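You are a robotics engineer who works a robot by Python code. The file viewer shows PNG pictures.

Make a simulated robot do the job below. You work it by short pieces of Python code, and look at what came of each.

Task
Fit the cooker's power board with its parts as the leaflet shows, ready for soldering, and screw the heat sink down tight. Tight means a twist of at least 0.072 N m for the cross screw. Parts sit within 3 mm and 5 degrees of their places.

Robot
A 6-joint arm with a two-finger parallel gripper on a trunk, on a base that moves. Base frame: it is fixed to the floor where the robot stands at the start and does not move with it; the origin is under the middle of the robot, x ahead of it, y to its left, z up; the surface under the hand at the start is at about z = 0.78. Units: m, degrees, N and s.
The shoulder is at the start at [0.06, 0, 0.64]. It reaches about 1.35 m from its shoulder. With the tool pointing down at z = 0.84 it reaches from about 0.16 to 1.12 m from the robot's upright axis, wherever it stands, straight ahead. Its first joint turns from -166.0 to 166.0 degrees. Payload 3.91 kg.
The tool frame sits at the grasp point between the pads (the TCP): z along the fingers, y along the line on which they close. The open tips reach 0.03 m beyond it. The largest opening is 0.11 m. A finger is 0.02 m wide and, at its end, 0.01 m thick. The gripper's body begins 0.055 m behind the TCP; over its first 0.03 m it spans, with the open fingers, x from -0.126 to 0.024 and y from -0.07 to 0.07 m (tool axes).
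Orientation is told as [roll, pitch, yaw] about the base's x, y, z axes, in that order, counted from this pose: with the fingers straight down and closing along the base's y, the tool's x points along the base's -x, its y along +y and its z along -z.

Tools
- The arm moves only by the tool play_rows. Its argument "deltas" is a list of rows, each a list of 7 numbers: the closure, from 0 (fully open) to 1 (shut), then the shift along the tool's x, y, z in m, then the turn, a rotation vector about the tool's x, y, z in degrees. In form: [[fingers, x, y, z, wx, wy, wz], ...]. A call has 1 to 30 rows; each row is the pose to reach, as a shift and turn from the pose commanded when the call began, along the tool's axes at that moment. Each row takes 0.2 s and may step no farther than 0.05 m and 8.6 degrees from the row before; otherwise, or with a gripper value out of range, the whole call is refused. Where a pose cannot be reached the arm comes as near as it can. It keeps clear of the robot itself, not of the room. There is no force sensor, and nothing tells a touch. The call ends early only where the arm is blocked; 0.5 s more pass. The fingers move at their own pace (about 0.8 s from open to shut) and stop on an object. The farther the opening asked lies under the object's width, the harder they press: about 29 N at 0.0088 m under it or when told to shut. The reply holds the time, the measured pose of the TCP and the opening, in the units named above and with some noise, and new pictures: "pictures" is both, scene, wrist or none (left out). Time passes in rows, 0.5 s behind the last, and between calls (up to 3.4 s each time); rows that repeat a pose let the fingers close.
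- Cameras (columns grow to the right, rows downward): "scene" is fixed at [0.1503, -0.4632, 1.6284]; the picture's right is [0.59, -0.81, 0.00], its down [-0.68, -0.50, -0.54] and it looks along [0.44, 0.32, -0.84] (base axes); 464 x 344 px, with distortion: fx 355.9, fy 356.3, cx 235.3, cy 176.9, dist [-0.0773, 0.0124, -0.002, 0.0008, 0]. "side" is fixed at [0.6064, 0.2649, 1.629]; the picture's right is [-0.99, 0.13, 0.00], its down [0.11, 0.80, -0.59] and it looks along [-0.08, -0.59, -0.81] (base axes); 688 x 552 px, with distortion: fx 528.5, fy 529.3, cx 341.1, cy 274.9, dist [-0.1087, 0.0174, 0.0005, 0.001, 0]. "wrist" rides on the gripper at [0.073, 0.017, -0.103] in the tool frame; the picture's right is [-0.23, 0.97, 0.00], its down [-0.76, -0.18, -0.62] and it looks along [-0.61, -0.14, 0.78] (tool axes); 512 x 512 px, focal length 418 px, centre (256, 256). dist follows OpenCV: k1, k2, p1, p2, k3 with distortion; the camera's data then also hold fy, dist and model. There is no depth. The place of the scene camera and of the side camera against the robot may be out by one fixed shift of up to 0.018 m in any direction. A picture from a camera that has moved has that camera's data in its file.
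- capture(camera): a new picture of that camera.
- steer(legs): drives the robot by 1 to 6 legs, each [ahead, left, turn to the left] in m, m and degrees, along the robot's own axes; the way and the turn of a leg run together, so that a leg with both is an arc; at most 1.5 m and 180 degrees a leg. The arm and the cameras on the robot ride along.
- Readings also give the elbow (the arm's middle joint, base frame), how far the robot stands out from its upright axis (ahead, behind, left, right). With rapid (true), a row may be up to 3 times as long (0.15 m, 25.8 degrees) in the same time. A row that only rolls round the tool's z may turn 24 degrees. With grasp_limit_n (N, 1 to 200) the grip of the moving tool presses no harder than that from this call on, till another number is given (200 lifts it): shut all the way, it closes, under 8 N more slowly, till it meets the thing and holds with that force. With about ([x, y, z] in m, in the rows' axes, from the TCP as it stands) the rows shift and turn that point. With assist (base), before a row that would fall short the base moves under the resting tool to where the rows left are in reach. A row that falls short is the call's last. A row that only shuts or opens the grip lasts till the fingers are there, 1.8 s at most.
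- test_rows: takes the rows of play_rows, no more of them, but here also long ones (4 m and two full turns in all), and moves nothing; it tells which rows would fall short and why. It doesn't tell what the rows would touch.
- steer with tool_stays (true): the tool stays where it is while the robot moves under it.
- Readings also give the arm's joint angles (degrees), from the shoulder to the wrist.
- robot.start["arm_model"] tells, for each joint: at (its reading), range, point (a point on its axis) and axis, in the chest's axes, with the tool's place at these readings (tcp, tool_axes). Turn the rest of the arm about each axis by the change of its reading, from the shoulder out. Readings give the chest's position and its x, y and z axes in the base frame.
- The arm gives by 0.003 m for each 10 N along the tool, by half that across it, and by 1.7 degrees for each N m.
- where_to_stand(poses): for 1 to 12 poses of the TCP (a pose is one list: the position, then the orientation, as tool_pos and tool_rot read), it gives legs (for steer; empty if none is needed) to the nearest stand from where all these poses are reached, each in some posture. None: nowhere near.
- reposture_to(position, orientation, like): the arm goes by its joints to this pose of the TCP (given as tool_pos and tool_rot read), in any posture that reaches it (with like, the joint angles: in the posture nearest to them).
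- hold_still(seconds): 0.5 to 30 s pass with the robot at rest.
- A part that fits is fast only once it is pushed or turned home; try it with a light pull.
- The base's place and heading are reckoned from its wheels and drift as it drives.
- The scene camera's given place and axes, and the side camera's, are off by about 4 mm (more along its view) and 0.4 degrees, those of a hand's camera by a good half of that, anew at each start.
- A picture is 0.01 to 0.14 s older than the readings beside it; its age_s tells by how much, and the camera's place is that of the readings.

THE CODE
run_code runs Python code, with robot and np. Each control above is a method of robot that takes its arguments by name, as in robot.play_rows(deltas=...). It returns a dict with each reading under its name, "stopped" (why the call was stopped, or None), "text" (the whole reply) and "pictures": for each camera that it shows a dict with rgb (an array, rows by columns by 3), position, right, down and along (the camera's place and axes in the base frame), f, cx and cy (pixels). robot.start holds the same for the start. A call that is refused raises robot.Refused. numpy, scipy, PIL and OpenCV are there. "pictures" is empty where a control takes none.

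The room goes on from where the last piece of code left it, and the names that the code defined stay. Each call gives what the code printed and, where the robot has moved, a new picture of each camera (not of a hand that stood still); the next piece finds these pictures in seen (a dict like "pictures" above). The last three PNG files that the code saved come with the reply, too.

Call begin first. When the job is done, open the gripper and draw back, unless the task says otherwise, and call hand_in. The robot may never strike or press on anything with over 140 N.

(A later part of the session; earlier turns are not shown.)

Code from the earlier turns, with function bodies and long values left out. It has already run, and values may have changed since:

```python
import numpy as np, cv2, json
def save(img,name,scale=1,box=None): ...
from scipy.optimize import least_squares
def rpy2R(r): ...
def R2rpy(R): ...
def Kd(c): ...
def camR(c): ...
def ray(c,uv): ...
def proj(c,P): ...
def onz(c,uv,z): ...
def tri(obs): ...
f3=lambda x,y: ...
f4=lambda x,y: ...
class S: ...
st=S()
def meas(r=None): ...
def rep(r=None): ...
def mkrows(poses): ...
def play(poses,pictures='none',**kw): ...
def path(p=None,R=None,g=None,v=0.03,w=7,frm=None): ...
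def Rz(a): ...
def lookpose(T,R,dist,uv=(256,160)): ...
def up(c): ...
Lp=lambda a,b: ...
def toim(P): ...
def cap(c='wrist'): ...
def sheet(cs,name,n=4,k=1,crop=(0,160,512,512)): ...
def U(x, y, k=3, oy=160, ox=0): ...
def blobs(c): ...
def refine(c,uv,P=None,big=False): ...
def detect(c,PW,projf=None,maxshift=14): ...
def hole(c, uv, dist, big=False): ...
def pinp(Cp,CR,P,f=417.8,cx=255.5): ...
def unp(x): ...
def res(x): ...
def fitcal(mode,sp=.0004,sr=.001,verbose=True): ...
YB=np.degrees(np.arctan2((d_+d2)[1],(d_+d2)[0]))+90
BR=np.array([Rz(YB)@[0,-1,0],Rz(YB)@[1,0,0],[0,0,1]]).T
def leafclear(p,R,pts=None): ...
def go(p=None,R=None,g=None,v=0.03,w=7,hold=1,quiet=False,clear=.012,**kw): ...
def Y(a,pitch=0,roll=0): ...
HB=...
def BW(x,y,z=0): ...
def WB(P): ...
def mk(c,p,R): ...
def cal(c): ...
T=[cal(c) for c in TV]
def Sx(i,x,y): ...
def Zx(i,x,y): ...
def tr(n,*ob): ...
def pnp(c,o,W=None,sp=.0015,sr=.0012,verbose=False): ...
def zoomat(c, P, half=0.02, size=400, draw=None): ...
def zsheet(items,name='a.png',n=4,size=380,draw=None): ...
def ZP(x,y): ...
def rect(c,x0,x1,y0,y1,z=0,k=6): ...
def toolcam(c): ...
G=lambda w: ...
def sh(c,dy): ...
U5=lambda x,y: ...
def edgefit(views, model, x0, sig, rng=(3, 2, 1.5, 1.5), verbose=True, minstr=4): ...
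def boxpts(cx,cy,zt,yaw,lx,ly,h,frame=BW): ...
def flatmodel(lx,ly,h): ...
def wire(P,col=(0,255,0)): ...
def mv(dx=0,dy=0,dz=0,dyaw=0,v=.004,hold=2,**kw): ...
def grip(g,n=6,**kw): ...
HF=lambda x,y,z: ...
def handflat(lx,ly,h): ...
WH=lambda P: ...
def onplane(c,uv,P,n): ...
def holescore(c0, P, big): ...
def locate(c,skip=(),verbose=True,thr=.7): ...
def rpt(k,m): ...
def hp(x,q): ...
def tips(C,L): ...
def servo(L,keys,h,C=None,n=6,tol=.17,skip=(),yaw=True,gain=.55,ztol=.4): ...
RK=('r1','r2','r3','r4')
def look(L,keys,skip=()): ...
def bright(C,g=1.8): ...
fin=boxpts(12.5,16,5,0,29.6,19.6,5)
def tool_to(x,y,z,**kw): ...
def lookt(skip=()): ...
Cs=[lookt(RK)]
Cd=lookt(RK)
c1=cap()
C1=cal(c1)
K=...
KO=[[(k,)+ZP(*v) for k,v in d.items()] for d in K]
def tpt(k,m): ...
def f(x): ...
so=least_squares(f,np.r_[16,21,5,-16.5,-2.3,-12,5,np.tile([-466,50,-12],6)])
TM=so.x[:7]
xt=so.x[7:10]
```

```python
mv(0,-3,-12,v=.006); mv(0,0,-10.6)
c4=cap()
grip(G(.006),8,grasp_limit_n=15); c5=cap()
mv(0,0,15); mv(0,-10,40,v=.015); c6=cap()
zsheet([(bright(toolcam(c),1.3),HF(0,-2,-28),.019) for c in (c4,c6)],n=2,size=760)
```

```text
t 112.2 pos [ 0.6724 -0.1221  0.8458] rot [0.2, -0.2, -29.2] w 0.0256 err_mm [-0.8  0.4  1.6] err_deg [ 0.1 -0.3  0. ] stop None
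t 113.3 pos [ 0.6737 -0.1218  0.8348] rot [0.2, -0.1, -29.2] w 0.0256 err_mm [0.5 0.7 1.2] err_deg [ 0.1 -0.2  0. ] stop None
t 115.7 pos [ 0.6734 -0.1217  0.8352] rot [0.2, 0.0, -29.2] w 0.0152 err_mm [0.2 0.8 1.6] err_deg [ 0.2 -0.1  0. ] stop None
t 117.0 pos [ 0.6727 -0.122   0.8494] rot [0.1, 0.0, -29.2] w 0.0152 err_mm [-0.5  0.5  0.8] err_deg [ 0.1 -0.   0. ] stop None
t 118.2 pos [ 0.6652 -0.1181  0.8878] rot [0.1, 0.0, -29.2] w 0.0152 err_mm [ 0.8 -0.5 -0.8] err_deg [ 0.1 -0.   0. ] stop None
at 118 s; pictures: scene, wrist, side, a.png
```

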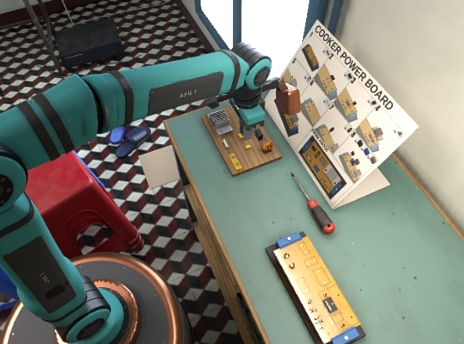

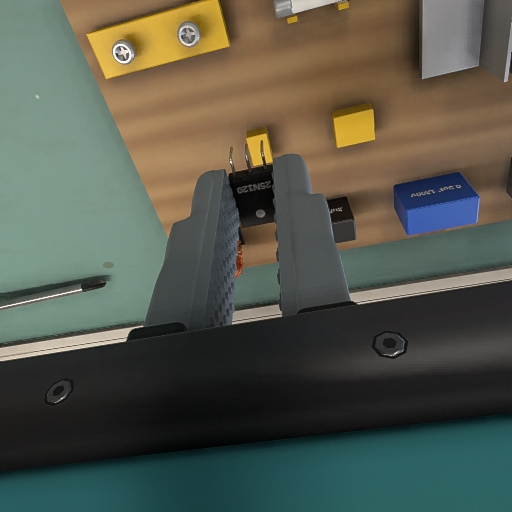

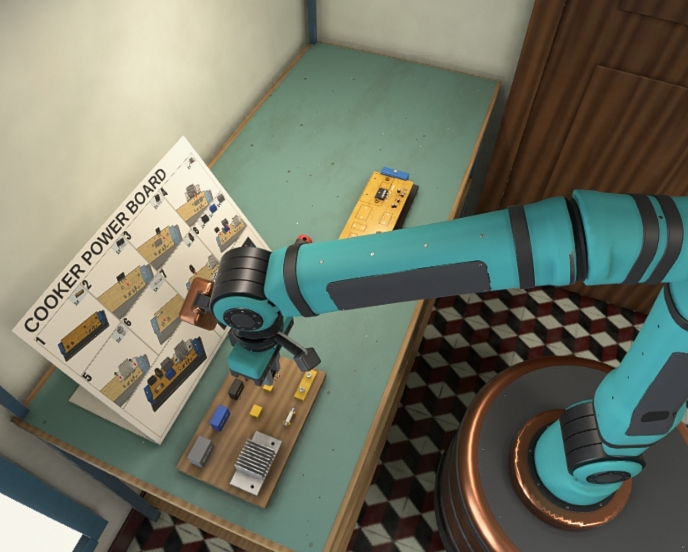

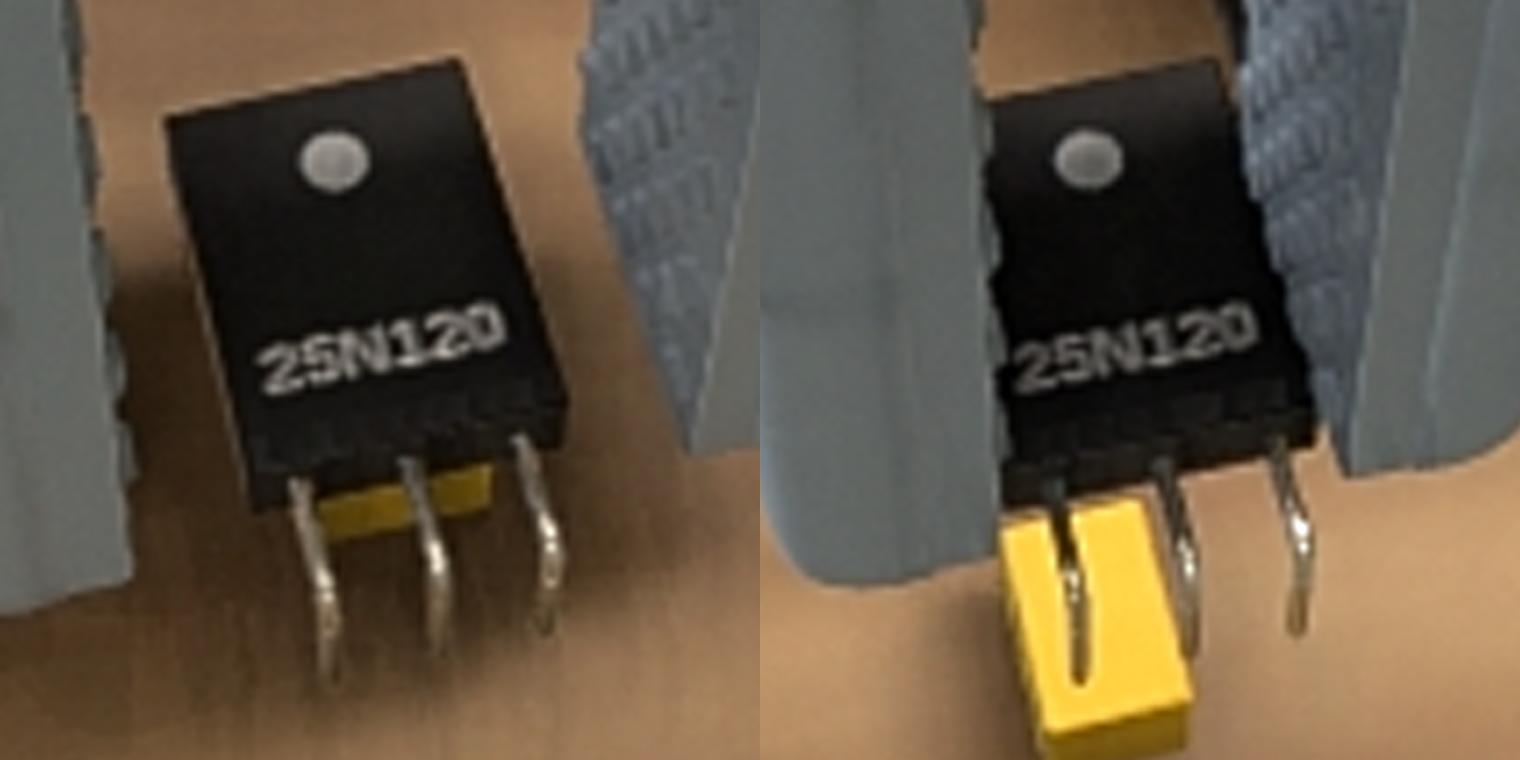

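```python
ob=[(k,)+ZP(*v) for k,v in dict(dot=(1089,160),BR=(1218,57),FRb=(1312,445),e1=(1080,600),e2=(1191,572),e3=(1303,548),p1=(1080,689),p2=(1187,663),p3=(1295,641)).items()]
ob0=[(k,)+ZP(*v) for k,v in dict(BL=(165,118),BR=(461,59),FLb=(253,515),FRb=(562,448),dot=(335,161),e1=(329,600),p1=(329,689),p3=(545,640)).items()]
for o_,pz in ((ob0,10),(ob,10),(ob,.7)):
    f=lambda x: np.r_[np.ravel([proj(c,hp(x,tpt(k,TM)))-uv for k,c,uv in o_])/.3,x[3]/1,x[4]/.5,x[5]/.5,(x[2]+24.6)/pz]
    so=least_squares(f,[0,4,-25,0,0,0]); print(so.x,so.fun[:-4].std()*.3,WH(hp(so.x,tpt('p2',TM))))
XH=so.x; LEG=np.array([hp(XH,tpt(k,TM)) for k in ('p1','p2','p3')]); keys=['t1','t2','t3']; SK=RK+tuple(keys)
def above(L,keys,h,R=None):
    R=st.R if R is None else R
    H=np.array([list(HB[k])+[0] for k in keys]) if isinstance(keys[0],str) else np.array(keys,float)
    return BW(*(H.mean(0)+[0,0,h]))-R@L.mean(0)
go(st.p+[0,0,.03],v=.02)
p=above(LEG,keys,10); go([p[0],p[1],.92]); go(p,v=.015,hold=2); C=look(LEG,keys,RK)
def approach(L,keys,h,skip=(),n=4,tol=.15,back=4):
    # repeats the same downward approach, so that the joints' friction acts alike each time
    H=np.array([list(HB[k])+[0] for k in keys]) if isinstance(keys[0],str) else np.array(keys,float)
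    p=above(L,keys,h-.7); R=st.R
    for i in range(n):
        go(p+BR@[-.003,0,back/1000],R,v=.006,hold=1,quiet=True); go(p+BR@[0,0,back/1000],R,v=.004,hold=1,quiet=True); go(p,R,v=.002,hold=2,quiet=True)
        C=look(L,keys,skip); t=tips(C,L); e=(H-t).mean(0)
        da=0
        if len(L)>1:
            a,b=t[-1]-t[0],H[-1]-H[0]; da=np.degrees(np.arctan2(a[0]*b[1]-a[1]*b[0],a[:2]@b[:2])); print('     yaw err %.2f'%-da)
        if np.abs(e[:2]).max()<tol and abs(da)<.4: break
        p=p+BR@[e[0],e[1],0]/1000*(1 if i==0 else .7)
        if abs(da)>.3:
            R2=Rz(da)@R; p=p+(R-R2)@L.mean(0); R=R2
    return C
C=approach(LEG,keys,2,SK)
zsheet([(bright(C,1.4),BW(42.5,2,0),.014)],n=1,size=900)
```

```text
[  0.1231   2.6979 -23.8248  -0.6595   0.1736  -0.0148] 0.18694926607216136 [  0.0833 -13.7776 -35.4936]
[ -0.2524   2.7783 -23.5389  -1.1895   0.1658  -0.4929] 0.282951875057611 [ -0.4279 -13.8037 -35.0546]
[ -0.21     2.9168 -23.8337  -1.1274   0.141   -0.494 ] 0.2885120067622122 [ -0.3807 -13.6527 -35.3675]
t 119.1 pos [ 0.6649 -0.1163  0.9203] rot [0.2, 0.0, -29.2] w 0.0152 err_mm [0.5 1.3 1.7] err_deg [ 0.2 -0.1  0. ] stop None
t 123.0 pos [ 0.3954 -0.5523  0.921 ] rot [0.2, 0.0, -29.2] w 0.0152 err_mm [-0.8 -1.3  1. ] err_deg [ 0.2 -0.1  0. ] stop None
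t 124.2 pos [ 0.3986 -0.5511  0.8674] rot [0.2, 0.0, -29.2] w 0.0152 err_mm [ 2.4 -0.1  0.8] err_deg [ 0.2 -0.1  0. ] stop None
  tips at [-0.62  1.38 10.73] | n 6 rms 0.09 act-cmd [-0.54  1.4   0.72] w 0.0152
  tips at [-0.03 -0.35  1.67] | n 4 rms 0.12 act-cmd [ 0.1  -0.25  0.34] w 0.0155
     yaw err -0.55
  tips at [-0.01 -0.34  1.7 ] | n 4 rms 0.06 act-cmd [ 0.16 -0.47  0.32] w 0.0155
     yaw err -0.15
  tips at [-0.11 -0.26  1.96] | n 4 rms 0.07 act-cmd [-0.05 -0.84  0.66] w 0.0155
     yaw err -0.10
  tips at [1.45 0.57 1.14] | n 4 rms 0.06 act-cmd [ 1.43 -0.19 -0.17] w 0.0155
     yaw err -0.13
at 133 s; pictures: scene, wrist, side, a.png
```

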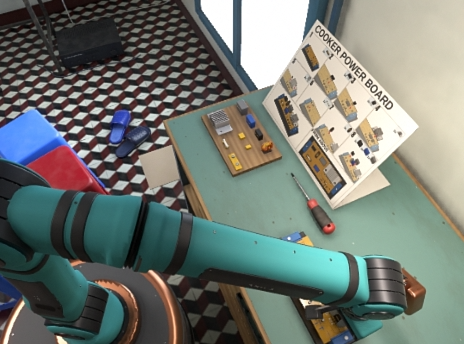

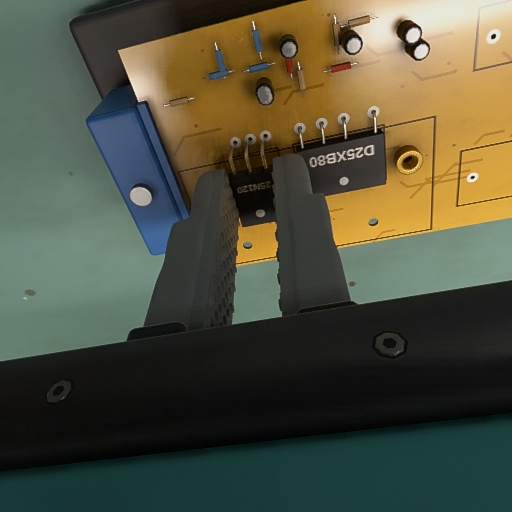

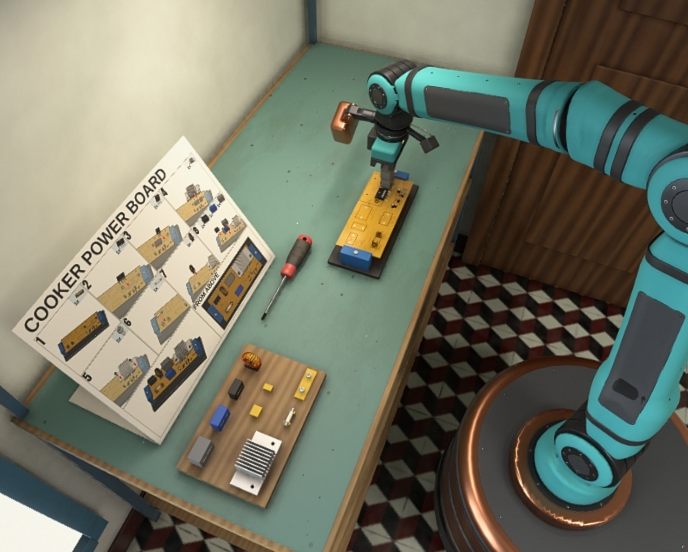

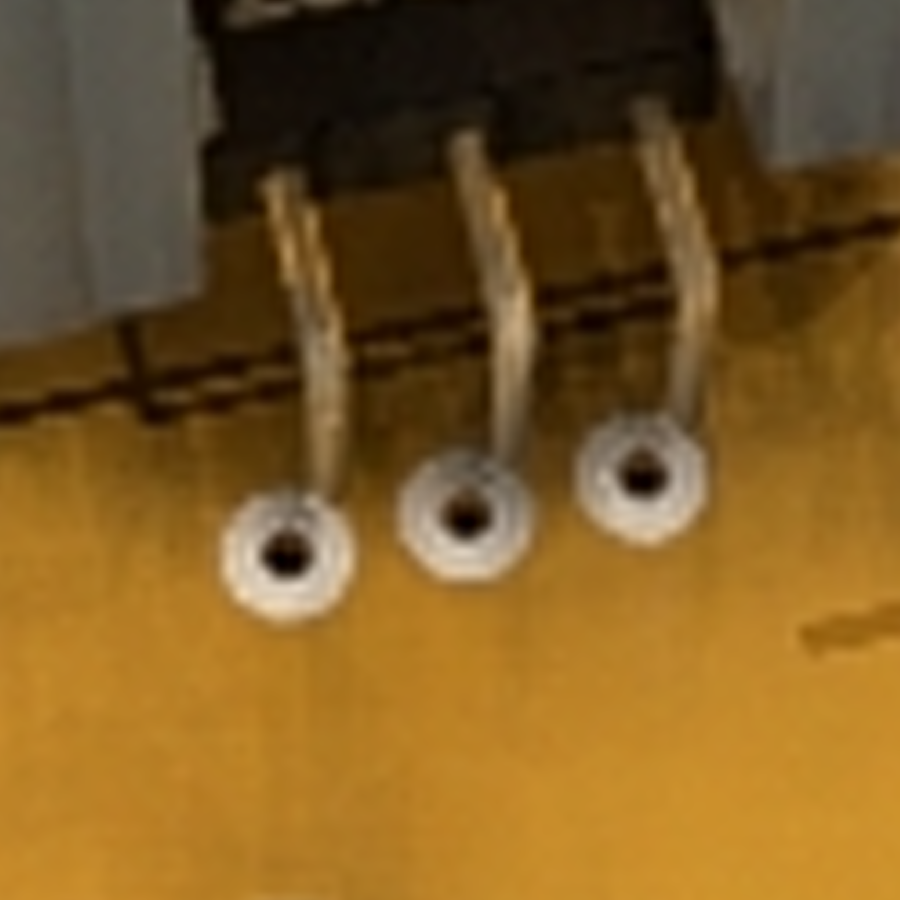

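```python
C=servo(LEG,keys,1.3,C,skip=SK,n=8,tol=.22,gain=.7,ztol=.6)
zsheet([(bright(C,1.4),BW(42.5,2,0),.014)],n=1,size=800)
```

```text
tip error [ 1.45  0.57 -0.16] yaw -0.13 | n 4 rms 0.06 act-cmd [ 1.43 -0.19 -0.17]
  tip error [-1.62 -0.14  0.61] yaw -0.12 | n 3 rms 0.09 act-cmd [-0.19 -0.5   0.49]
  tip error [-0.06 -0.11  0.1 ] yaw -0.12 | n 4 rms 0.06 act-cmd [-0.24 -0.57  0.41]
at 135 s; pictures: scene, wrist, side, a.png
```

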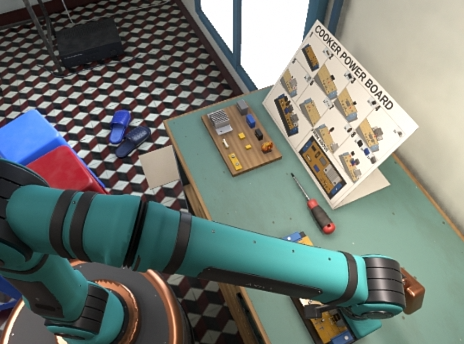

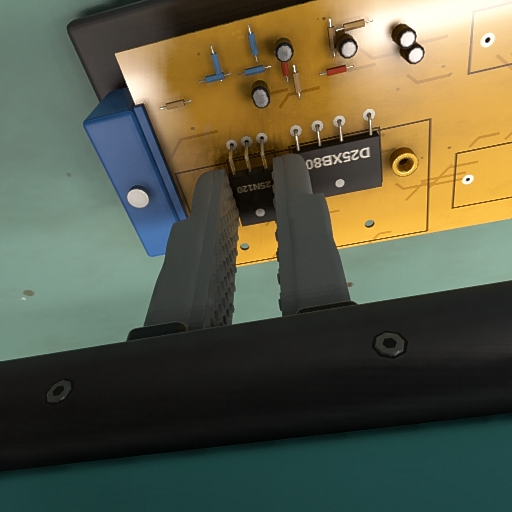

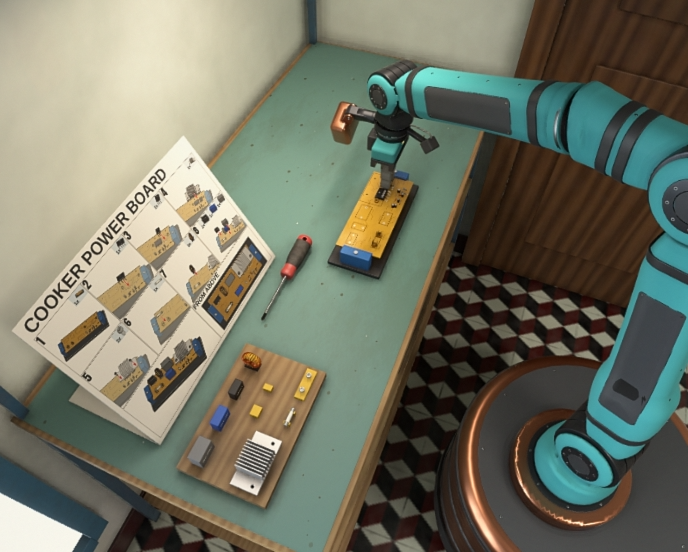

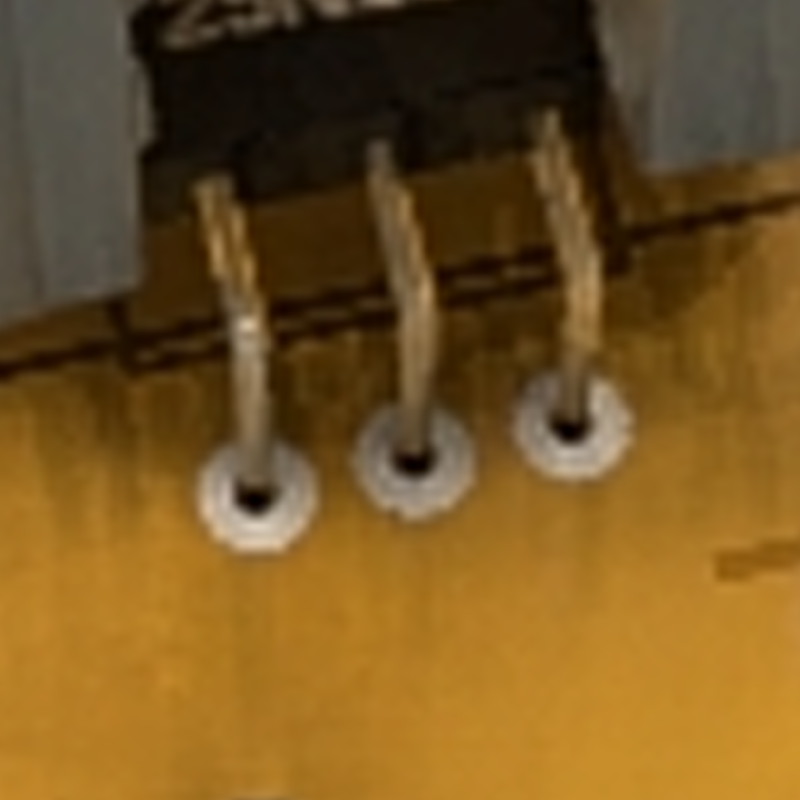

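```python
Cs=[]
for i in range(5):
    mv(0,0,-.9,quiet=True); Cs.append(look(LEG,keys,SK))
    if Cs[-1]['d'][2]>1.9: break
zsheet([(bright(toolcam(C),1.4),HF(0,-8,-30),.013) for C in Cs],n=3,size=500)
```

```text
tips at [-0.06 -0.01  0.29] | n 4 rms 0.05 act-cmd [-0.24 -0.43  0.18] w 0.0155
  tips at [-0.08 -0.06  0.18] | n 4 rms 0.05 act-cmd [-0.32 -0.56  1.01] w 0.0155
  tips at [-0.13 -0.08 -0.29] | n 4 rms 0.05 act-cmd [-0.41 -0.58  1.44] w 0.0155
  tips at [-0.1  -0.12 -0.64] | n 4 rms 0.07 act-cmd [-0.38 -0.62  1.99] w 0.0155
at 138 s; pictures: scene, wrist, side, a.png
```

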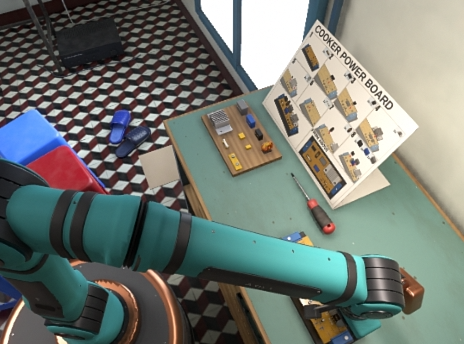

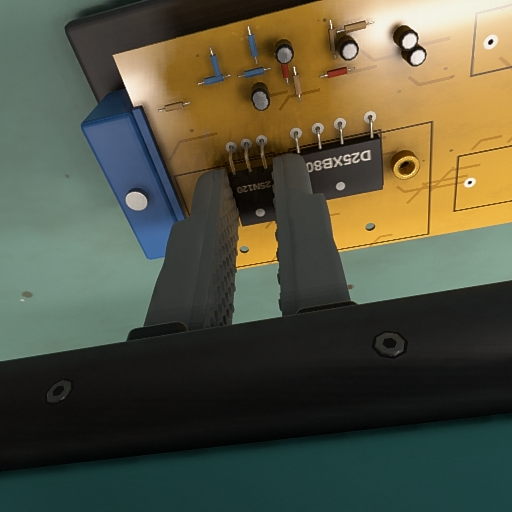

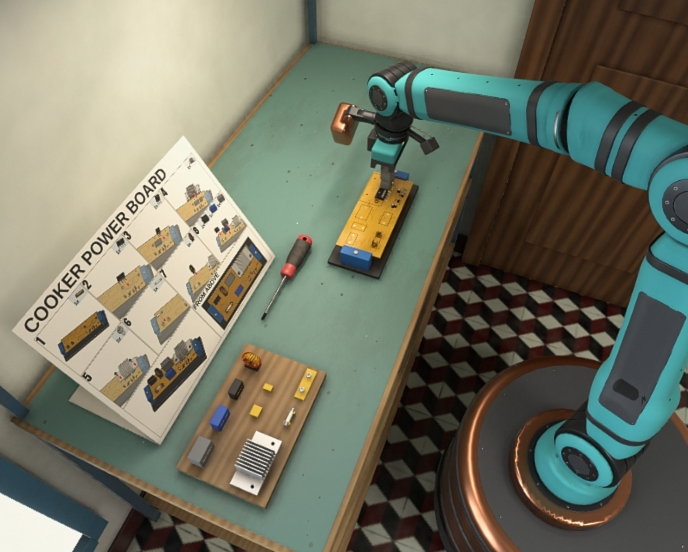

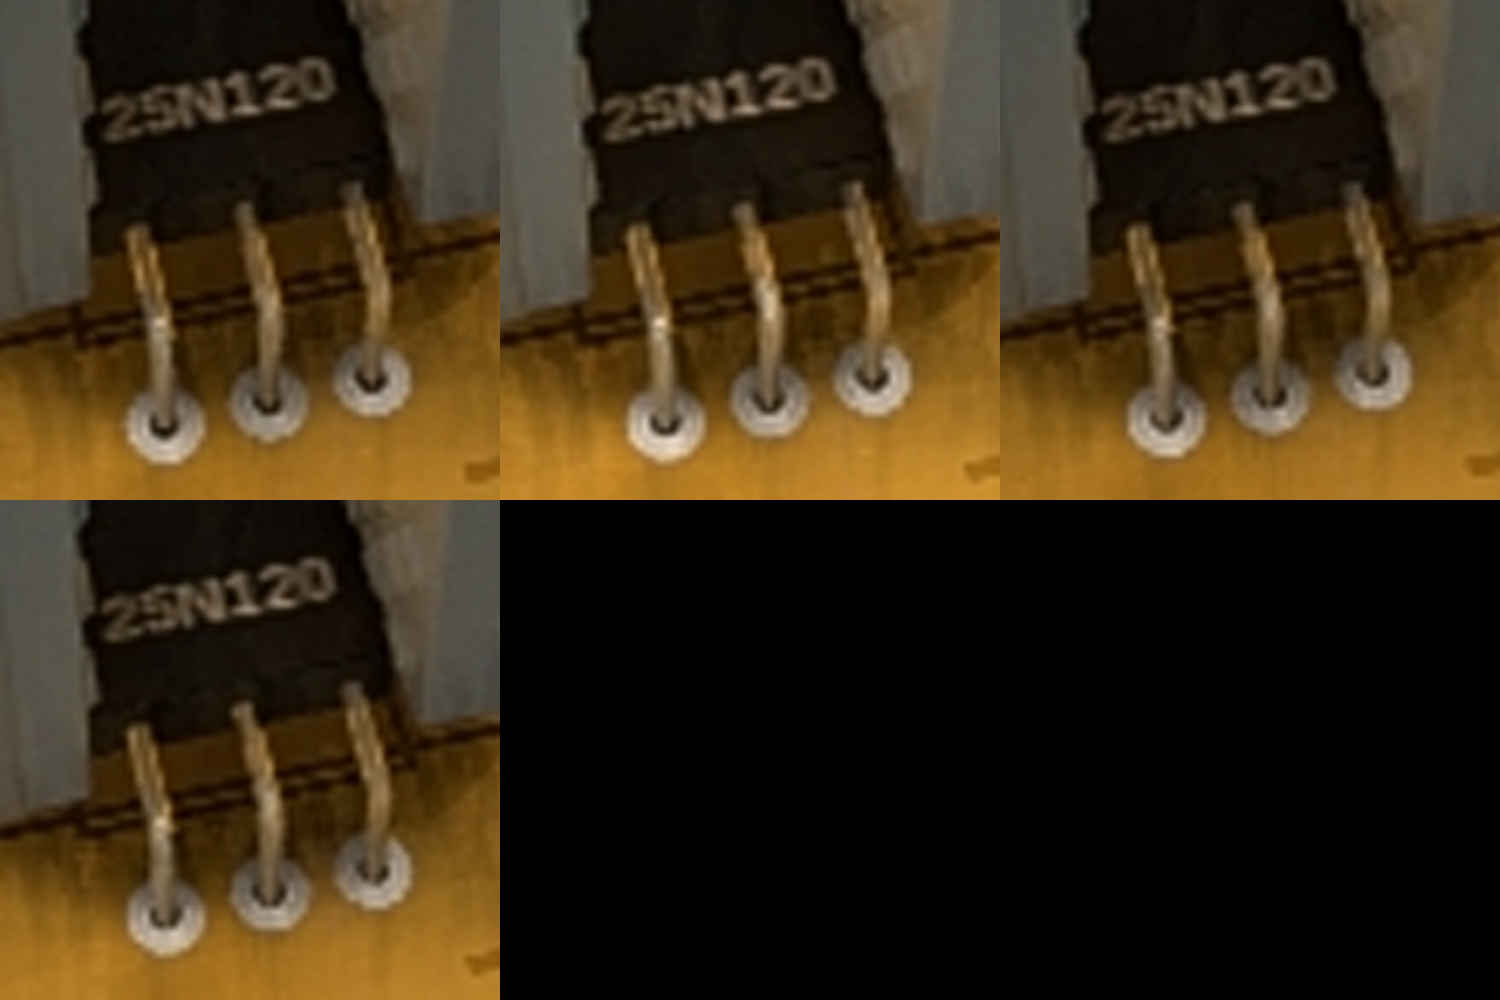

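```python
Cs=[]
for i in range(3):
    mv(0,0,-.7,quiet=True); Cs.append(look(LEG,keys,SK))
    if Cs[-1]['d'][2]>2.6: break
print(WB(Cs[-1]['p']))
zsheet([(bright(toolcam(C),1.4),HF(0,-8,-30),.013) for C in Cs],n=3,size=500)
```

```text
tips at [-0.07 -0.13 -1.36] | n 4 rms 0.04 act-cmd [-0.35 -0.63  1.96] w 0.0155
  tips at [-0.07 -0.1  -1.84] | n 4 rms 0.11 act-cmd [-0.37 -0.6   2.18] w 0.0155
  tips at [-0.06 -0.11 -1.83] | n 4 rms 0.08 act-cmd [-0.35 -0.61  2.9 ] w 0.0155
[42.6905 13.5113 33.5511]
at 140 s; pictures: scene, wrist, side, a.png
```

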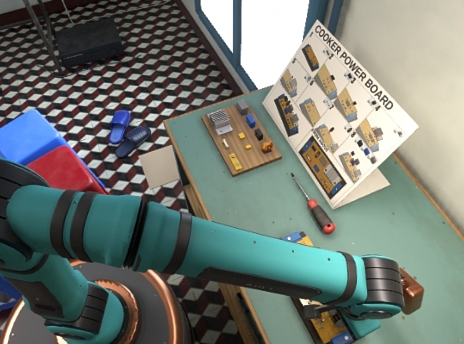

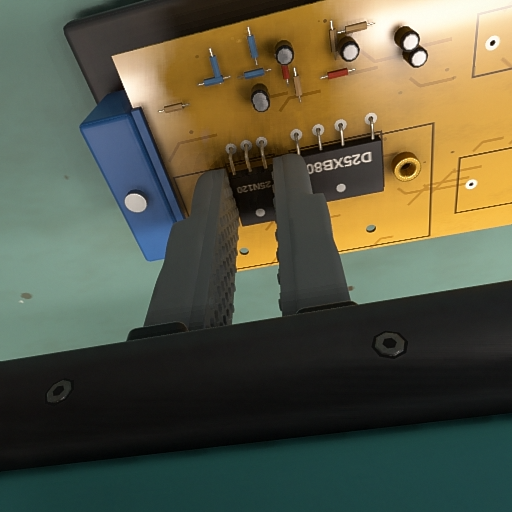

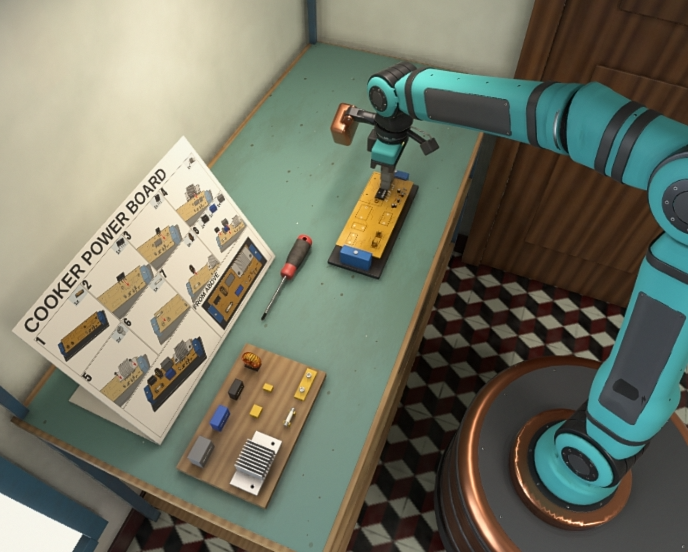

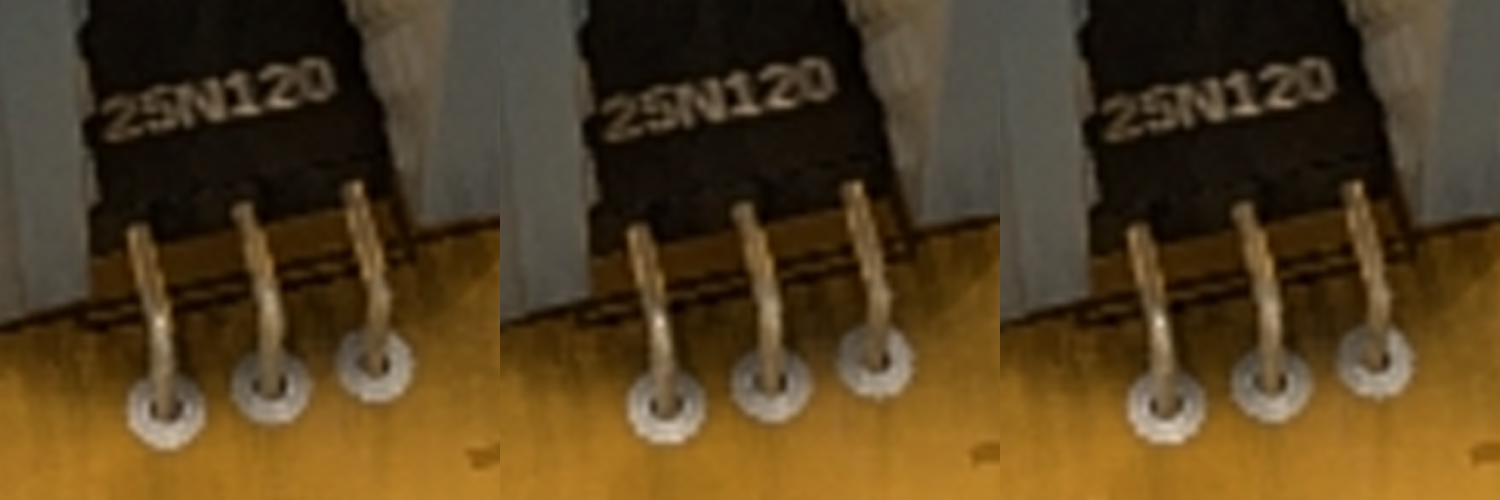

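```python
mv(0,-.3,2.2,quiet=True); Ca=look(LEG,keys,SK)
grip(G(.020),6); Cb=look(LEG,keys,SK)
fin2=boxpts(42.5,16.4,5,0,15.6,20.6,5)
zsheet([(bright(C,1.4),BW(42.5,10,3),.02) for C in (Ca,Cb)],n=2,size=760,draw=wire(fin2))
```

```text
tips at [-0.08 -0.11 -1.79] | n 4 rms 0.09 act-cmd [-0.37 -0.31  0.73] w 0.0155
t 142.4 pos [ 0.3977 -0.5491  0.8547] rot [-0.1, 0.0, -28.7] w 0.02 err_mm [1.4 2.1 0.6] err_deg [-0.1  0.  -0. ] stop None
  tips at [-0.93 -0.81 -1.93] | n 4 rms 0.05 act-cmd [-1.21 -0.97  0.58] w 0.02
at 142 s; pictures: scene, wrist, side, a.png
```

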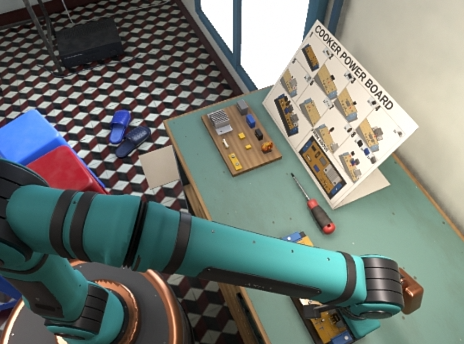

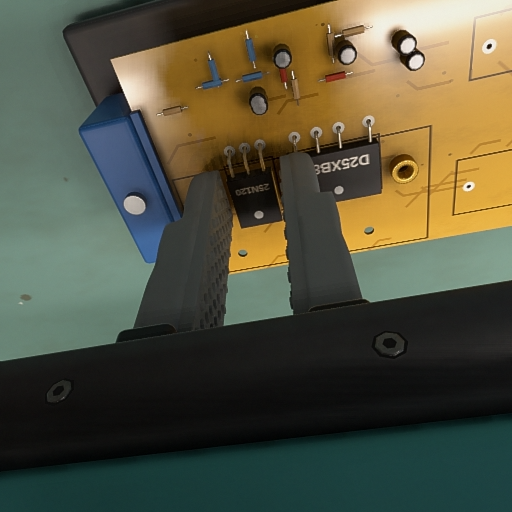

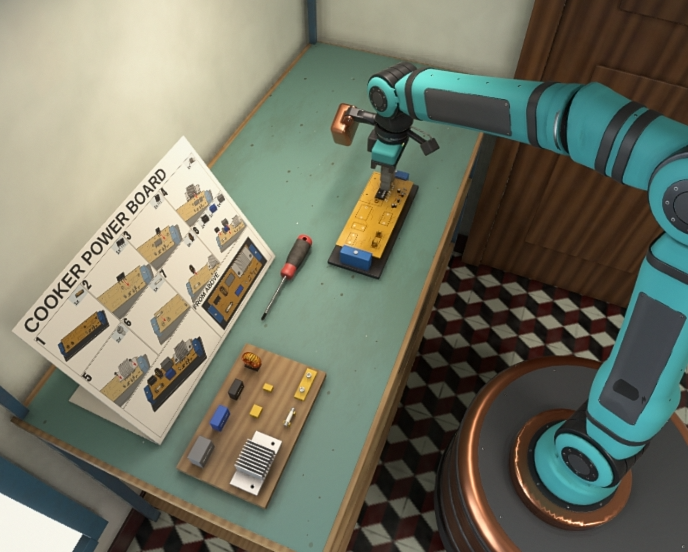

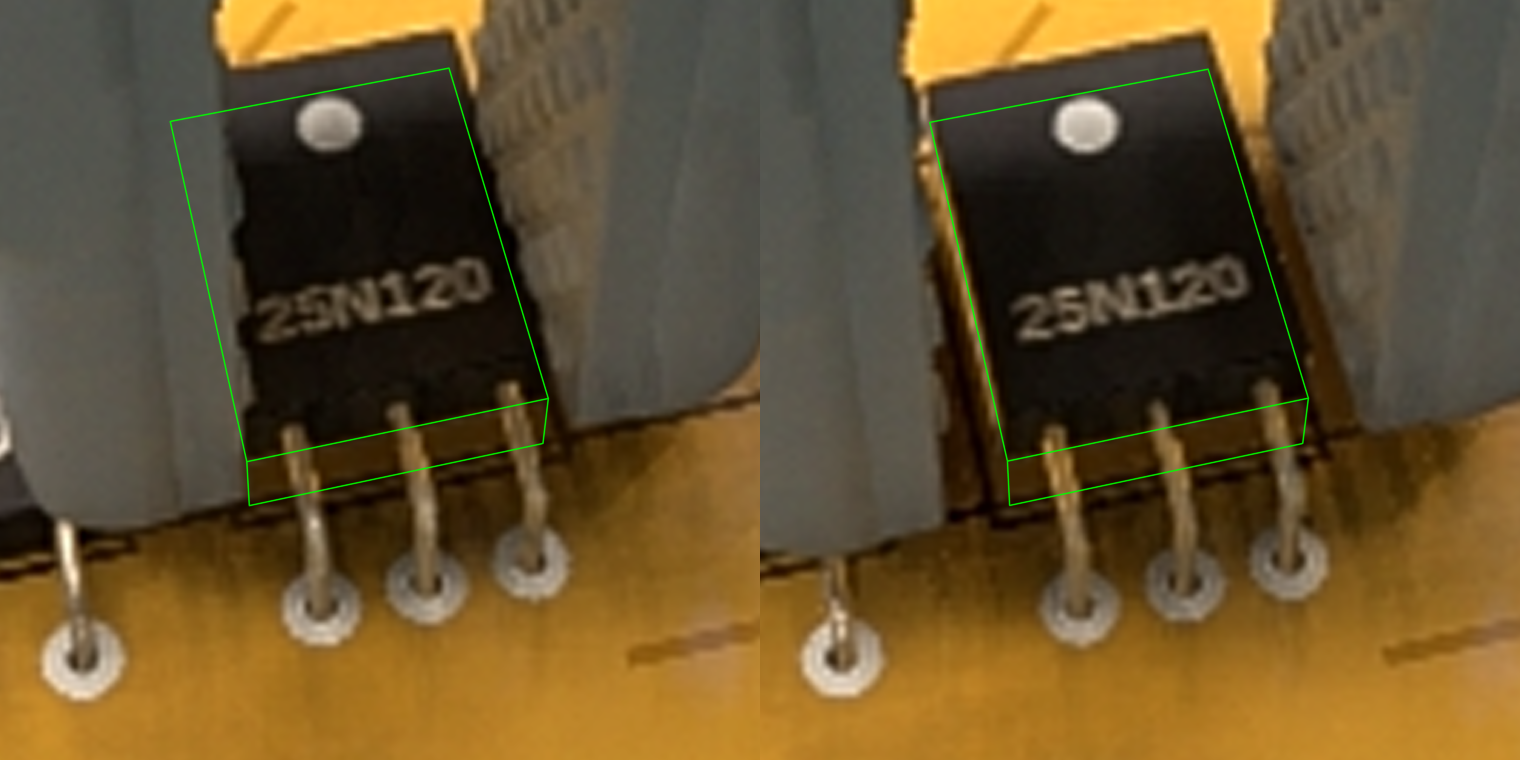

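```python
mv(.8,.5,0,g=G(.026),quiet=True,hold=3); mv(0,0,17,quiet=True); grip(1.0,6)
tool_to(42.7,11,42,v=.005,hold=2); Cs=[lookt(SK)]
for z in (38,36,34,32.5,31,29.5,28.5):
    tool_to(42.7,11,z,hold=2,quiet=True); Cs.append(lookt(SK))
tool_to(42.5,11,45,v=.006); go(BW(30,18,60),g=G(.07),hold=3); Cd=lookt(SK)
zsheet([(Cd,BW(26,12,3),.045)],n=1,size=1100,draw=wire(fin)+wire(fin2))
```

```text
t 147.5 pos [ 0.3955 -0.5511  0.8723] rot [0.0, 0.4, -28.7] w 0.0001 err_mm [-0.8  1.   1.2] err_deg [ 0.2  0.4 -0. ] stop None
t 148.4 pos [ 0.3942 -0.5489  0.8627] rot [0.0, 0.4, -28.7] w 0.0001 err_mm [ 0.2  0.6 -0.5] err_deg [ 0.2  0.4 -0. ] stop None
  tool [41.76 10.72 41.85] | n 3 rms 0.08 act-cmd [-0.94 -0.28 -0.15] w 0.0001
  tool [41.58 11.07 37.82] | n 3 rms 0.11 act-cmd [-1.12  0.07 -0.18] w 0.0001
  tool [41.69 11.57 37.4 ] | n 3 rms 0.09 act-cmd [-1.01  0.57  1.4 ] w 0.0001
  tool [41.69 11.41 36.54] | n 3 rms 0.13 act-cmd [-1.01  0.41  2.54] w 0.0001
  tool [41.65 11.66 36.15] | n 3 rms 0.10 act-cmd [-1.05  0.66  3.65] w 0.0001
  tool [41.6  11.45 35.72] | n 3 rms 0.11 act-cmd [-1.1   0.45  4.72] w 0.0001
  tool [41.64 10.47 33.33] | n 3 rms 0.05 act-cmd [-1.06 -0.53  3.83] w 0.0001
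  tool [41.64 10.5  33.26] | n 3 rms 0.05 act-cmd [-1.06 -0.5   4.76] w 0.0001
t 154.5 pos [ 0.3949 -0.5497  0.8664] rot [0.0, 0.3, -28.8] w 0.0001 err_mm [ 0.8 -0.4  0.2] err_deg [ 0.1  0.3 -0.1] stop None
t 155.3 pos [ 0.4078 -0.5415  0.8827] rot [-0.2, 0.1, -28.8] w 0.0698 err_mm [1.5 0.4 1.5] err_deg [-0.1  0.2 -0.1] stop None
  tool [30.02 18.4  61.01] | n 5 rms 0.05 act-cmd [0.02 0.4  1.01] w 0.0698
at 155 s; pictures: scene, wrist, side, a.png
```

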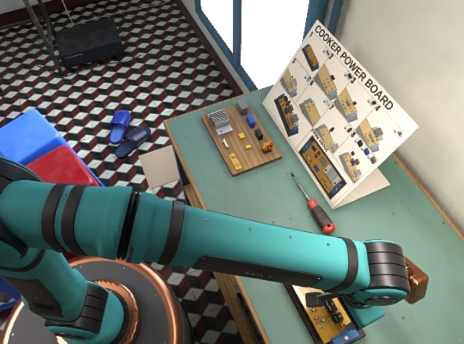

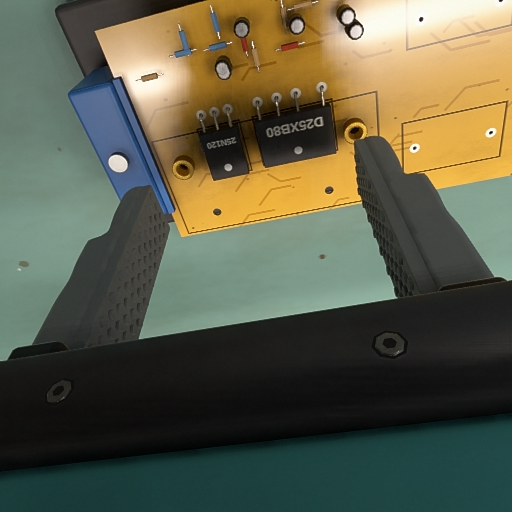

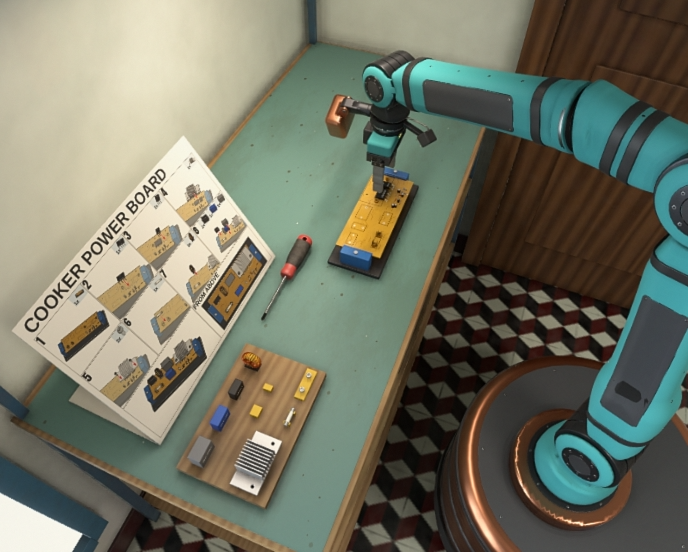

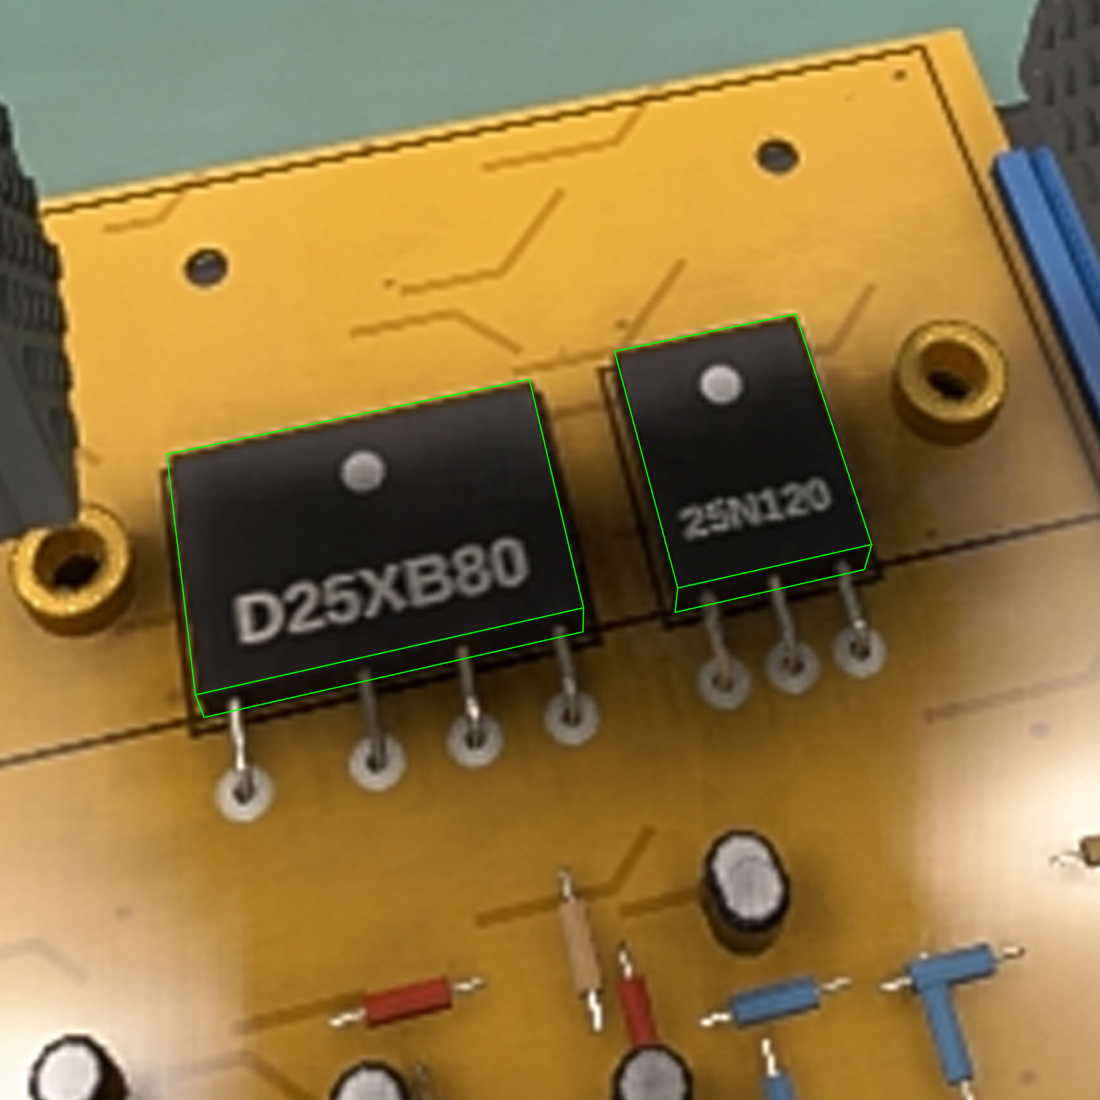

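```python
RY=Y(YB)
go(BW(30,18,110),RY)
tool_to(-585.4,13,110,g=G(.058)); tool_to(-585.4,13,62,v=.015,hold=2)
c1=cap(); C1=cal(c1)
P=BW(-585.4,11,-12)
zsheet([(C1,P,.06)]+[(T[i],P,.06) for i in (0,2,8)],n=2,size=750)
```

```text
t 156.2 pos [ 0.406  -0.5406  0.9319] rot [-0.1, 0.2, -29.2] w 0.0698 err_mm [-0.3  1.3  0.7] err_deg [0.  0.2 0. ] stop None
t 161.7 pos [ 0.7045 -0.0027  0.9306] rot [0.0, 0.2, -29.2] w 0.0579 err_mm [ 1.9 -0.3 -0.6] err_deg [0.1 0.2 0. ] stop None
t 163.1 pos [ 0.7011 -0.0025  0.8824] rot [0.0, 0.2, -29.2] w 0.0579 err_mm [-1.5 -0.1 -0.8] err_deg [0.1 0.2 0. ] stop None
at 163 s; pictures: scene, wrist, side, a.png
```

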